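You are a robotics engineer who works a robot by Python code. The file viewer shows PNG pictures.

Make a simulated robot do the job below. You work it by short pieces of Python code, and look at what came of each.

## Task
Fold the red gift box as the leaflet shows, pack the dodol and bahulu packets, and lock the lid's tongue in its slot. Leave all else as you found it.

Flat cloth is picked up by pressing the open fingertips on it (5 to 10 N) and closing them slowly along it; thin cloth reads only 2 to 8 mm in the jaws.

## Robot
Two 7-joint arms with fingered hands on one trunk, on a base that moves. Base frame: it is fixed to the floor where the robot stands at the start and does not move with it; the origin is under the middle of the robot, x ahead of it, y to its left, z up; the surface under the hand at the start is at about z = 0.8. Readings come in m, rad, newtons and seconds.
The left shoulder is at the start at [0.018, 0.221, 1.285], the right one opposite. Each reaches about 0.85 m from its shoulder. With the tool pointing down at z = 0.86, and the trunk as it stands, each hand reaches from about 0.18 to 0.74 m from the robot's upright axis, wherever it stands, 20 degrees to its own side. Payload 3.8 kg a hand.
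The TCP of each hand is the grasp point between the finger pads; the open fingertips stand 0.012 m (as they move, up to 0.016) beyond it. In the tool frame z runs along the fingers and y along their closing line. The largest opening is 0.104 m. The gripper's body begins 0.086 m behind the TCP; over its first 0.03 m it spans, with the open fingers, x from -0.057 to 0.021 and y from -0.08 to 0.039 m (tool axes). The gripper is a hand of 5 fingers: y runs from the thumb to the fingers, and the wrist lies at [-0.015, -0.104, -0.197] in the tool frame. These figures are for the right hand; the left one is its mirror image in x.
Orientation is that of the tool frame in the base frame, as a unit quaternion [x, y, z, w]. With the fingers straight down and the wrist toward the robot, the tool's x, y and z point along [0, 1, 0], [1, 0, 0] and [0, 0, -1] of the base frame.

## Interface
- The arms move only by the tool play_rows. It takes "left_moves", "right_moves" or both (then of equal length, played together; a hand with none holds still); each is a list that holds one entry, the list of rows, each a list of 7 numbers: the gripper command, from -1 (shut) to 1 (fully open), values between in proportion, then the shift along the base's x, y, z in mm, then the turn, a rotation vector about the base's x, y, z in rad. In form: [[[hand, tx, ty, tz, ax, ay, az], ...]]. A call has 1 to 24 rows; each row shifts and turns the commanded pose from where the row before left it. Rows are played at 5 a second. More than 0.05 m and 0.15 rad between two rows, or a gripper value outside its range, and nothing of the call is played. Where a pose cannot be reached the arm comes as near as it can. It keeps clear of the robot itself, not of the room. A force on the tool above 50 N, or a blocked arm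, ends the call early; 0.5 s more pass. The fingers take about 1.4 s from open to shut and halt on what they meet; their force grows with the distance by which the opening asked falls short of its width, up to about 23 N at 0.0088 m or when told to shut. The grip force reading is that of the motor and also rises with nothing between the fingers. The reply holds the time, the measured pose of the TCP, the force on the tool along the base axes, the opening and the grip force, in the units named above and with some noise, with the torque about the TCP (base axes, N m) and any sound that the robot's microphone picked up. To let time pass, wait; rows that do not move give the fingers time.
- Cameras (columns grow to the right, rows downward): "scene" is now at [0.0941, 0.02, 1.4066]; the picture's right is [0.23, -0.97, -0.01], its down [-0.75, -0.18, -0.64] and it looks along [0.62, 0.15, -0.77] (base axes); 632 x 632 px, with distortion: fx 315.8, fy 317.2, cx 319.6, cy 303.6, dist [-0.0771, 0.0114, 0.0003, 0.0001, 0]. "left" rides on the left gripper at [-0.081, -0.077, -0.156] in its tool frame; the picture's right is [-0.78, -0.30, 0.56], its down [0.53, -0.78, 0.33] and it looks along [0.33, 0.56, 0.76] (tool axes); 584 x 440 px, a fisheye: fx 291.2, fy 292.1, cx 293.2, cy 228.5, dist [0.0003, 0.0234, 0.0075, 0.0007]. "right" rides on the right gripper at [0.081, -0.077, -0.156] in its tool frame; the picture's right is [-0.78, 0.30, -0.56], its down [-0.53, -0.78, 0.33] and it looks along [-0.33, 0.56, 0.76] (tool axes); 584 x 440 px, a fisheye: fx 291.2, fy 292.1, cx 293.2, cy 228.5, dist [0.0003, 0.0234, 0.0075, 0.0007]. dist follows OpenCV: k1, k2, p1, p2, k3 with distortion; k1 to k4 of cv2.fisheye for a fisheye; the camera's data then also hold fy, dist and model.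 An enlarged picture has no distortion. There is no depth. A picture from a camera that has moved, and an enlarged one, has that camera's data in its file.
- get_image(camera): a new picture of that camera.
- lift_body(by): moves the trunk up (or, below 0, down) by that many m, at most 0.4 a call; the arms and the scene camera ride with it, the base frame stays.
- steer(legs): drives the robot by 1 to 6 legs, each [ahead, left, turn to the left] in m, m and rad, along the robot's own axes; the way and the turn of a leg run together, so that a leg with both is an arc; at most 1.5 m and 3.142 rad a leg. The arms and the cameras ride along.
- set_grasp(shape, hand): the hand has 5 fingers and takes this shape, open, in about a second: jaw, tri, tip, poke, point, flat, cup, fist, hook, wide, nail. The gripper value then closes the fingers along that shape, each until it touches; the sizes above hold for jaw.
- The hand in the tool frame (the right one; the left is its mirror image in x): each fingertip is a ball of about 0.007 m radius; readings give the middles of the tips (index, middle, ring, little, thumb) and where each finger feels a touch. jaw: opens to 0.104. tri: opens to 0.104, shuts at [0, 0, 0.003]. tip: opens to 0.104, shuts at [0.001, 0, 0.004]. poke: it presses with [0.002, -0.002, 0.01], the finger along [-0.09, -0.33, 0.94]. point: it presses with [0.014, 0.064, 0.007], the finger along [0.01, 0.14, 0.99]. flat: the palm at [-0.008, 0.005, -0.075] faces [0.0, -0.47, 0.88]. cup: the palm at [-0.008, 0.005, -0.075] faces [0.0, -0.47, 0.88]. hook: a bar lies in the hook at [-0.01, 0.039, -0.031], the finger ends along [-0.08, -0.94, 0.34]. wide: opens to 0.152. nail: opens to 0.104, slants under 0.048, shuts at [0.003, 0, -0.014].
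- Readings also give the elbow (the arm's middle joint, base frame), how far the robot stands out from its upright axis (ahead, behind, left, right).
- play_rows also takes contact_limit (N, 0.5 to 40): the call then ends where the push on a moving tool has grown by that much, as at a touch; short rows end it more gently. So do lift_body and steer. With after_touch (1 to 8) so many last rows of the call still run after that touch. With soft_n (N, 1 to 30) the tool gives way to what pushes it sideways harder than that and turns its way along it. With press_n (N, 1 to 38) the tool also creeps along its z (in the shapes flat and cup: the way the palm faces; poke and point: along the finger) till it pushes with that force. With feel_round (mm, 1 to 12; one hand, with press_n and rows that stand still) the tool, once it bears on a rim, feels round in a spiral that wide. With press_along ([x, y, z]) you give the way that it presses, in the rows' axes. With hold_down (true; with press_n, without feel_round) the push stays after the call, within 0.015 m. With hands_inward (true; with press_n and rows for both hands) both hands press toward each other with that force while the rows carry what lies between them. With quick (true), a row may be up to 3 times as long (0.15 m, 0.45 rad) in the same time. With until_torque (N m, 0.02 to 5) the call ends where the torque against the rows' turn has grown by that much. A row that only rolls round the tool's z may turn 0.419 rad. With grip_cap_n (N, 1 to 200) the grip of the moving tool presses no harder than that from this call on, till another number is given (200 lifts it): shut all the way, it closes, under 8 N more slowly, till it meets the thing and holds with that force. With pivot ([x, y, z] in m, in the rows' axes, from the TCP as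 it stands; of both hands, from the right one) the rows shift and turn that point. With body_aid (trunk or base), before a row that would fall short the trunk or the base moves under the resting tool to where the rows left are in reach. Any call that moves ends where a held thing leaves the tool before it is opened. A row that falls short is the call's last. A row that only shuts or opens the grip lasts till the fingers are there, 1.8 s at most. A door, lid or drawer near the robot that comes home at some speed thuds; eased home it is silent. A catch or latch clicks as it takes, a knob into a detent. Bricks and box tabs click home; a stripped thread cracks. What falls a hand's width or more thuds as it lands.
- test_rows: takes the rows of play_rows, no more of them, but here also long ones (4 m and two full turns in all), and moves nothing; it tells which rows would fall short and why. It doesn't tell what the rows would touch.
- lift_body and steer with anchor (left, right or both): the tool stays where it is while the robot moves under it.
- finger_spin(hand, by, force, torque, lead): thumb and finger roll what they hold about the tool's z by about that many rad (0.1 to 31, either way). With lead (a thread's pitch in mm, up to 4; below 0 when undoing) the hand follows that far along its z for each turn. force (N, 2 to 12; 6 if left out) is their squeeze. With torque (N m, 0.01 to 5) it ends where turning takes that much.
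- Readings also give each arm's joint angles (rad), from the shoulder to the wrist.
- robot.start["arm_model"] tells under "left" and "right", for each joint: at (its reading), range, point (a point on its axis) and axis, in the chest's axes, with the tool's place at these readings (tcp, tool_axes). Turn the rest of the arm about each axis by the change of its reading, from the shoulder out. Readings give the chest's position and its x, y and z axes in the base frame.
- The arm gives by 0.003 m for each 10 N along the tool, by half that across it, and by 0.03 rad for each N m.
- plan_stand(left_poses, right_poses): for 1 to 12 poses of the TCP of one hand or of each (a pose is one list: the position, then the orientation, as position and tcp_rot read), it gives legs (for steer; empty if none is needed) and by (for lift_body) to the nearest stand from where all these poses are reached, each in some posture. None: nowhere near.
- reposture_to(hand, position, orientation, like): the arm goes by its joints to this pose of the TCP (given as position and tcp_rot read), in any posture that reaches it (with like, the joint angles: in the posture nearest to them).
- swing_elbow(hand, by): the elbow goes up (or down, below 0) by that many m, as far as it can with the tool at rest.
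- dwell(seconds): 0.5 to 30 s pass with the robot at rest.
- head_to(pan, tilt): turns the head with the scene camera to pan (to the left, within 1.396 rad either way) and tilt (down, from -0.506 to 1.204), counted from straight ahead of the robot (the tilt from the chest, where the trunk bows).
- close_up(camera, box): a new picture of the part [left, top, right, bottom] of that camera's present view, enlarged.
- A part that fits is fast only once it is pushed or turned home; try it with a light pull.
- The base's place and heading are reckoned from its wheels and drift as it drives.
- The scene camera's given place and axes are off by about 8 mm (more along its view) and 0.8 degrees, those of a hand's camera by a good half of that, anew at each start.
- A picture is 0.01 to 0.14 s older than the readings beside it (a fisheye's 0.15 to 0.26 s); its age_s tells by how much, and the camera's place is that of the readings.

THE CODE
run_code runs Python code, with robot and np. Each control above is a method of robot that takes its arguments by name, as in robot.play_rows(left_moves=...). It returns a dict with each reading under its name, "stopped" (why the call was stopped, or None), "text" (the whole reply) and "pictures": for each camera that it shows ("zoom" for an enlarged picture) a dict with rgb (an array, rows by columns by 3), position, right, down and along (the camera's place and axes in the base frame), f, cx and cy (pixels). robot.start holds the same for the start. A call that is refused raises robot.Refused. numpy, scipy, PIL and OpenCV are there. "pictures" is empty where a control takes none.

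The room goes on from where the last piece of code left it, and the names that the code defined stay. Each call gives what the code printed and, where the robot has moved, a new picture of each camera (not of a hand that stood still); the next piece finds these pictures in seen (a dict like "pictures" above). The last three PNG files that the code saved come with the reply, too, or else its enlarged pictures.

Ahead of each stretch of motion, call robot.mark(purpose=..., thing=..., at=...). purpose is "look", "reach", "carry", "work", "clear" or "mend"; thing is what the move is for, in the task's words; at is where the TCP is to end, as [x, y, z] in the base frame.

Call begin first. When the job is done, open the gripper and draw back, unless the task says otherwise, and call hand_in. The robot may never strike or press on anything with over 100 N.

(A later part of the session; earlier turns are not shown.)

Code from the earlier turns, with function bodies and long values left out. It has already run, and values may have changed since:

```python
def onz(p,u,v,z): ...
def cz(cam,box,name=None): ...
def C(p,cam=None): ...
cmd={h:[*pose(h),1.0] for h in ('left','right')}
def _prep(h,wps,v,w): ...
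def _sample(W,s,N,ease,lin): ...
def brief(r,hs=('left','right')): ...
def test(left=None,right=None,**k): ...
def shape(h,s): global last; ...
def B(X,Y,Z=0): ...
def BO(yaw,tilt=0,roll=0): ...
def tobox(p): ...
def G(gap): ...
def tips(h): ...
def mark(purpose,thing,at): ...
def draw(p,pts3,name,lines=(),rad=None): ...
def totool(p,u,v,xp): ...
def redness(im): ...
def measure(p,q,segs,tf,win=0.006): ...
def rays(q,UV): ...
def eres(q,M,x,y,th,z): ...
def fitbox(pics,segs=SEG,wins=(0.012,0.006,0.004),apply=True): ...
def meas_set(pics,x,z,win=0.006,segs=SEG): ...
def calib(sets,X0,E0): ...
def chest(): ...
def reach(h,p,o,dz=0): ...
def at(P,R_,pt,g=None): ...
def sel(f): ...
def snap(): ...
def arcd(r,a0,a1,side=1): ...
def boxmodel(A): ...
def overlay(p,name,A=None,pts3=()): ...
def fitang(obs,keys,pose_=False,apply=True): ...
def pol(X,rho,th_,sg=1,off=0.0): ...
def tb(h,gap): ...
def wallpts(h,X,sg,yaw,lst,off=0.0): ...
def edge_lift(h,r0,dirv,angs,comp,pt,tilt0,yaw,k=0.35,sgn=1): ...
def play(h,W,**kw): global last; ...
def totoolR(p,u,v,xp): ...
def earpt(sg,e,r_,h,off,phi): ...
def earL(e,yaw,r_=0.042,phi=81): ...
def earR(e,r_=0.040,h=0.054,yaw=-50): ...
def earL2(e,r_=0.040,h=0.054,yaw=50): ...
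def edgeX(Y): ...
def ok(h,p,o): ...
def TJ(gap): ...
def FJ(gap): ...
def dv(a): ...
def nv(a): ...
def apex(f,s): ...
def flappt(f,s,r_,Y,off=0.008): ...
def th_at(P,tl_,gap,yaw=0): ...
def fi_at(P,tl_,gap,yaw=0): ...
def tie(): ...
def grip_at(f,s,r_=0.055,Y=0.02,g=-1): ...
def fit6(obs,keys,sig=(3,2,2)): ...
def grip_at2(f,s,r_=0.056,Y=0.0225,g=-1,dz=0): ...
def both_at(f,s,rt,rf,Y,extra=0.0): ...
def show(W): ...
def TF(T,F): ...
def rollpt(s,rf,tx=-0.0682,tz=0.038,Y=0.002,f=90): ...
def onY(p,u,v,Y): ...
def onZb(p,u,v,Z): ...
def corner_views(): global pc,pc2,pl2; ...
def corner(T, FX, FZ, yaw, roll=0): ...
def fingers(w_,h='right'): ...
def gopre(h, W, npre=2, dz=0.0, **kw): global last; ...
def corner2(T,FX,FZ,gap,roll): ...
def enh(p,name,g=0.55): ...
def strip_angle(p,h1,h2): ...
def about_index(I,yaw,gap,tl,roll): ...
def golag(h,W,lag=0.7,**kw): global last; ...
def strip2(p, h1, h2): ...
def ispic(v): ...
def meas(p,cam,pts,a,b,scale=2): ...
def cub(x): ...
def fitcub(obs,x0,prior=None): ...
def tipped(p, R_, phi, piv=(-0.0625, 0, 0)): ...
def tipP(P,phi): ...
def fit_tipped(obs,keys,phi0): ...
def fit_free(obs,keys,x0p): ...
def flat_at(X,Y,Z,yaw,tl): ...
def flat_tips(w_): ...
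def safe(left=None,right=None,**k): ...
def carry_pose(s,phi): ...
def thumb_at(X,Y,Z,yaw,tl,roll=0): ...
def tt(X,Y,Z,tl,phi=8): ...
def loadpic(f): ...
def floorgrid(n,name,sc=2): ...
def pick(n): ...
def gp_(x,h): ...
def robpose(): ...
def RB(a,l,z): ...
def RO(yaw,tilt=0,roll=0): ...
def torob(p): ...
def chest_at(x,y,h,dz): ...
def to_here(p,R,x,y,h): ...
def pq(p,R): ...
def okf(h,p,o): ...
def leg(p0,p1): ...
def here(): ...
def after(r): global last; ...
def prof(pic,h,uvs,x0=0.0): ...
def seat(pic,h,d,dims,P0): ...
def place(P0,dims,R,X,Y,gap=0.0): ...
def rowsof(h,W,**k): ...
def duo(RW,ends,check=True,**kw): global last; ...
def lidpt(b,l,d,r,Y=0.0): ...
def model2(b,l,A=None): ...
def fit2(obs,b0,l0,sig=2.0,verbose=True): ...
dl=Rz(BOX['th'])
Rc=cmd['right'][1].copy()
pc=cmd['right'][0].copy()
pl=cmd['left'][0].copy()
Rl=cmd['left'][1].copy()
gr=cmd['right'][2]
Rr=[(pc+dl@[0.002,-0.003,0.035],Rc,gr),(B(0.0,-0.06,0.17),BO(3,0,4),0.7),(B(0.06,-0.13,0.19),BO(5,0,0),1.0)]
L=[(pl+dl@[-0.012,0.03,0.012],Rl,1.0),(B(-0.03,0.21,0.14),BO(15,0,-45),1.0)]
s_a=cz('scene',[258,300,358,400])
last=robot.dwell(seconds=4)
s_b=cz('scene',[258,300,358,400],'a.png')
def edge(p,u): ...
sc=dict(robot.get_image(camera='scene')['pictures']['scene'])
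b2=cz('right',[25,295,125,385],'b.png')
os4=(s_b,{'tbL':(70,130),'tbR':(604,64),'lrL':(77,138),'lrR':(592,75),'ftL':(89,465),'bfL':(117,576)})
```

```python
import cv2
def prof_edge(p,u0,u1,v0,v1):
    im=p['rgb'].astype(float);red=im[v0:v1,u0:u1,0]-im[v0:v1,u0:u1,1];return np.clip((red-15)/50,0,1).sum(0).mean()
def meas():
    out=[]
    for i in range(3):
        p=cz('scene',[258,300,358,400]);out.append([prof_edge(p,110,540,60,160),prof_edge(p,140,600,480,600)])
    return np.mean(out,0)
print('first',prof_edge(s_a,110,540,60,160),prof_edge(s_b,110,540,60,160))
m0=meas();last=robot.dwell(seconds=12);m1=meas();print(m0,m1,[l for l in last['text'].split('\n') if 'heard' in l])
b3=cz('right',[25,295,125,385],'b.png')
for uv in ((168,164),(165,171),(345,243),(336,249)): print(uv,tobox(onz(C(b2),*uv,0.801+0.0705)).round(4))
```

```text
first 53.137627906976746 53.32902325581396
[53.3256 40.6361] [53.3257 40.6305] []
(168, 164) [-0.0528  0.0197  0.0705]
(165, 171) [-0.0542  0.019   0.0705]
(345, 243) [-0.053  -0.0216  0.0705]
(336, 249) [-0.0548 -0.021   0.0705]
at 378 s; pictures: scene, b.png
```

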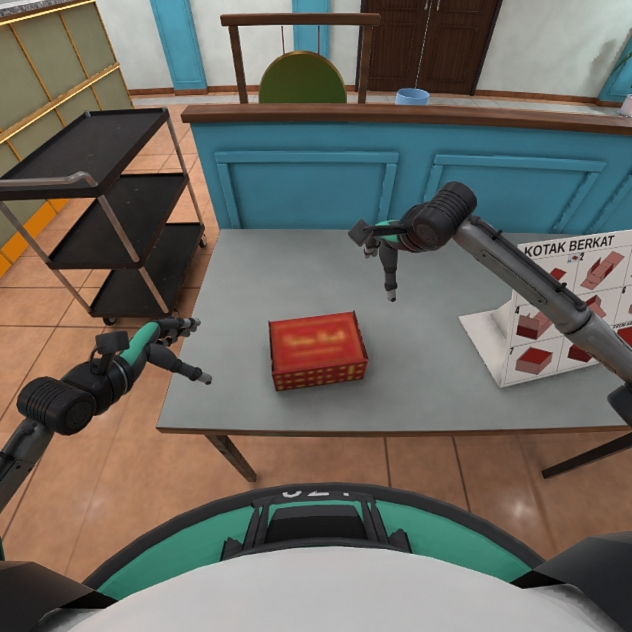

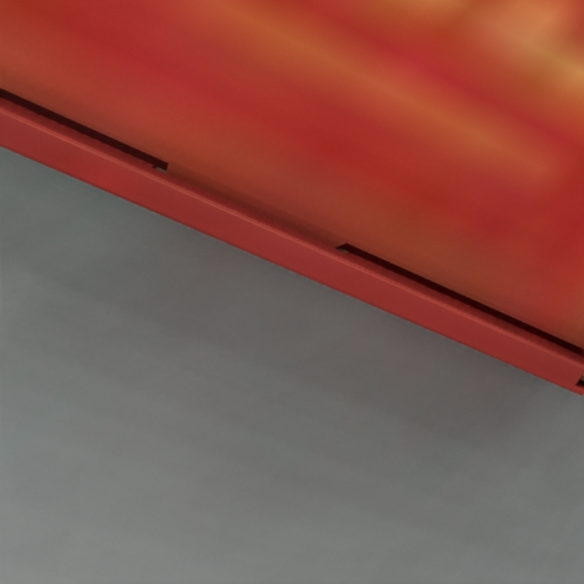

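Request:
hand_in()

```text
Handed in.
```

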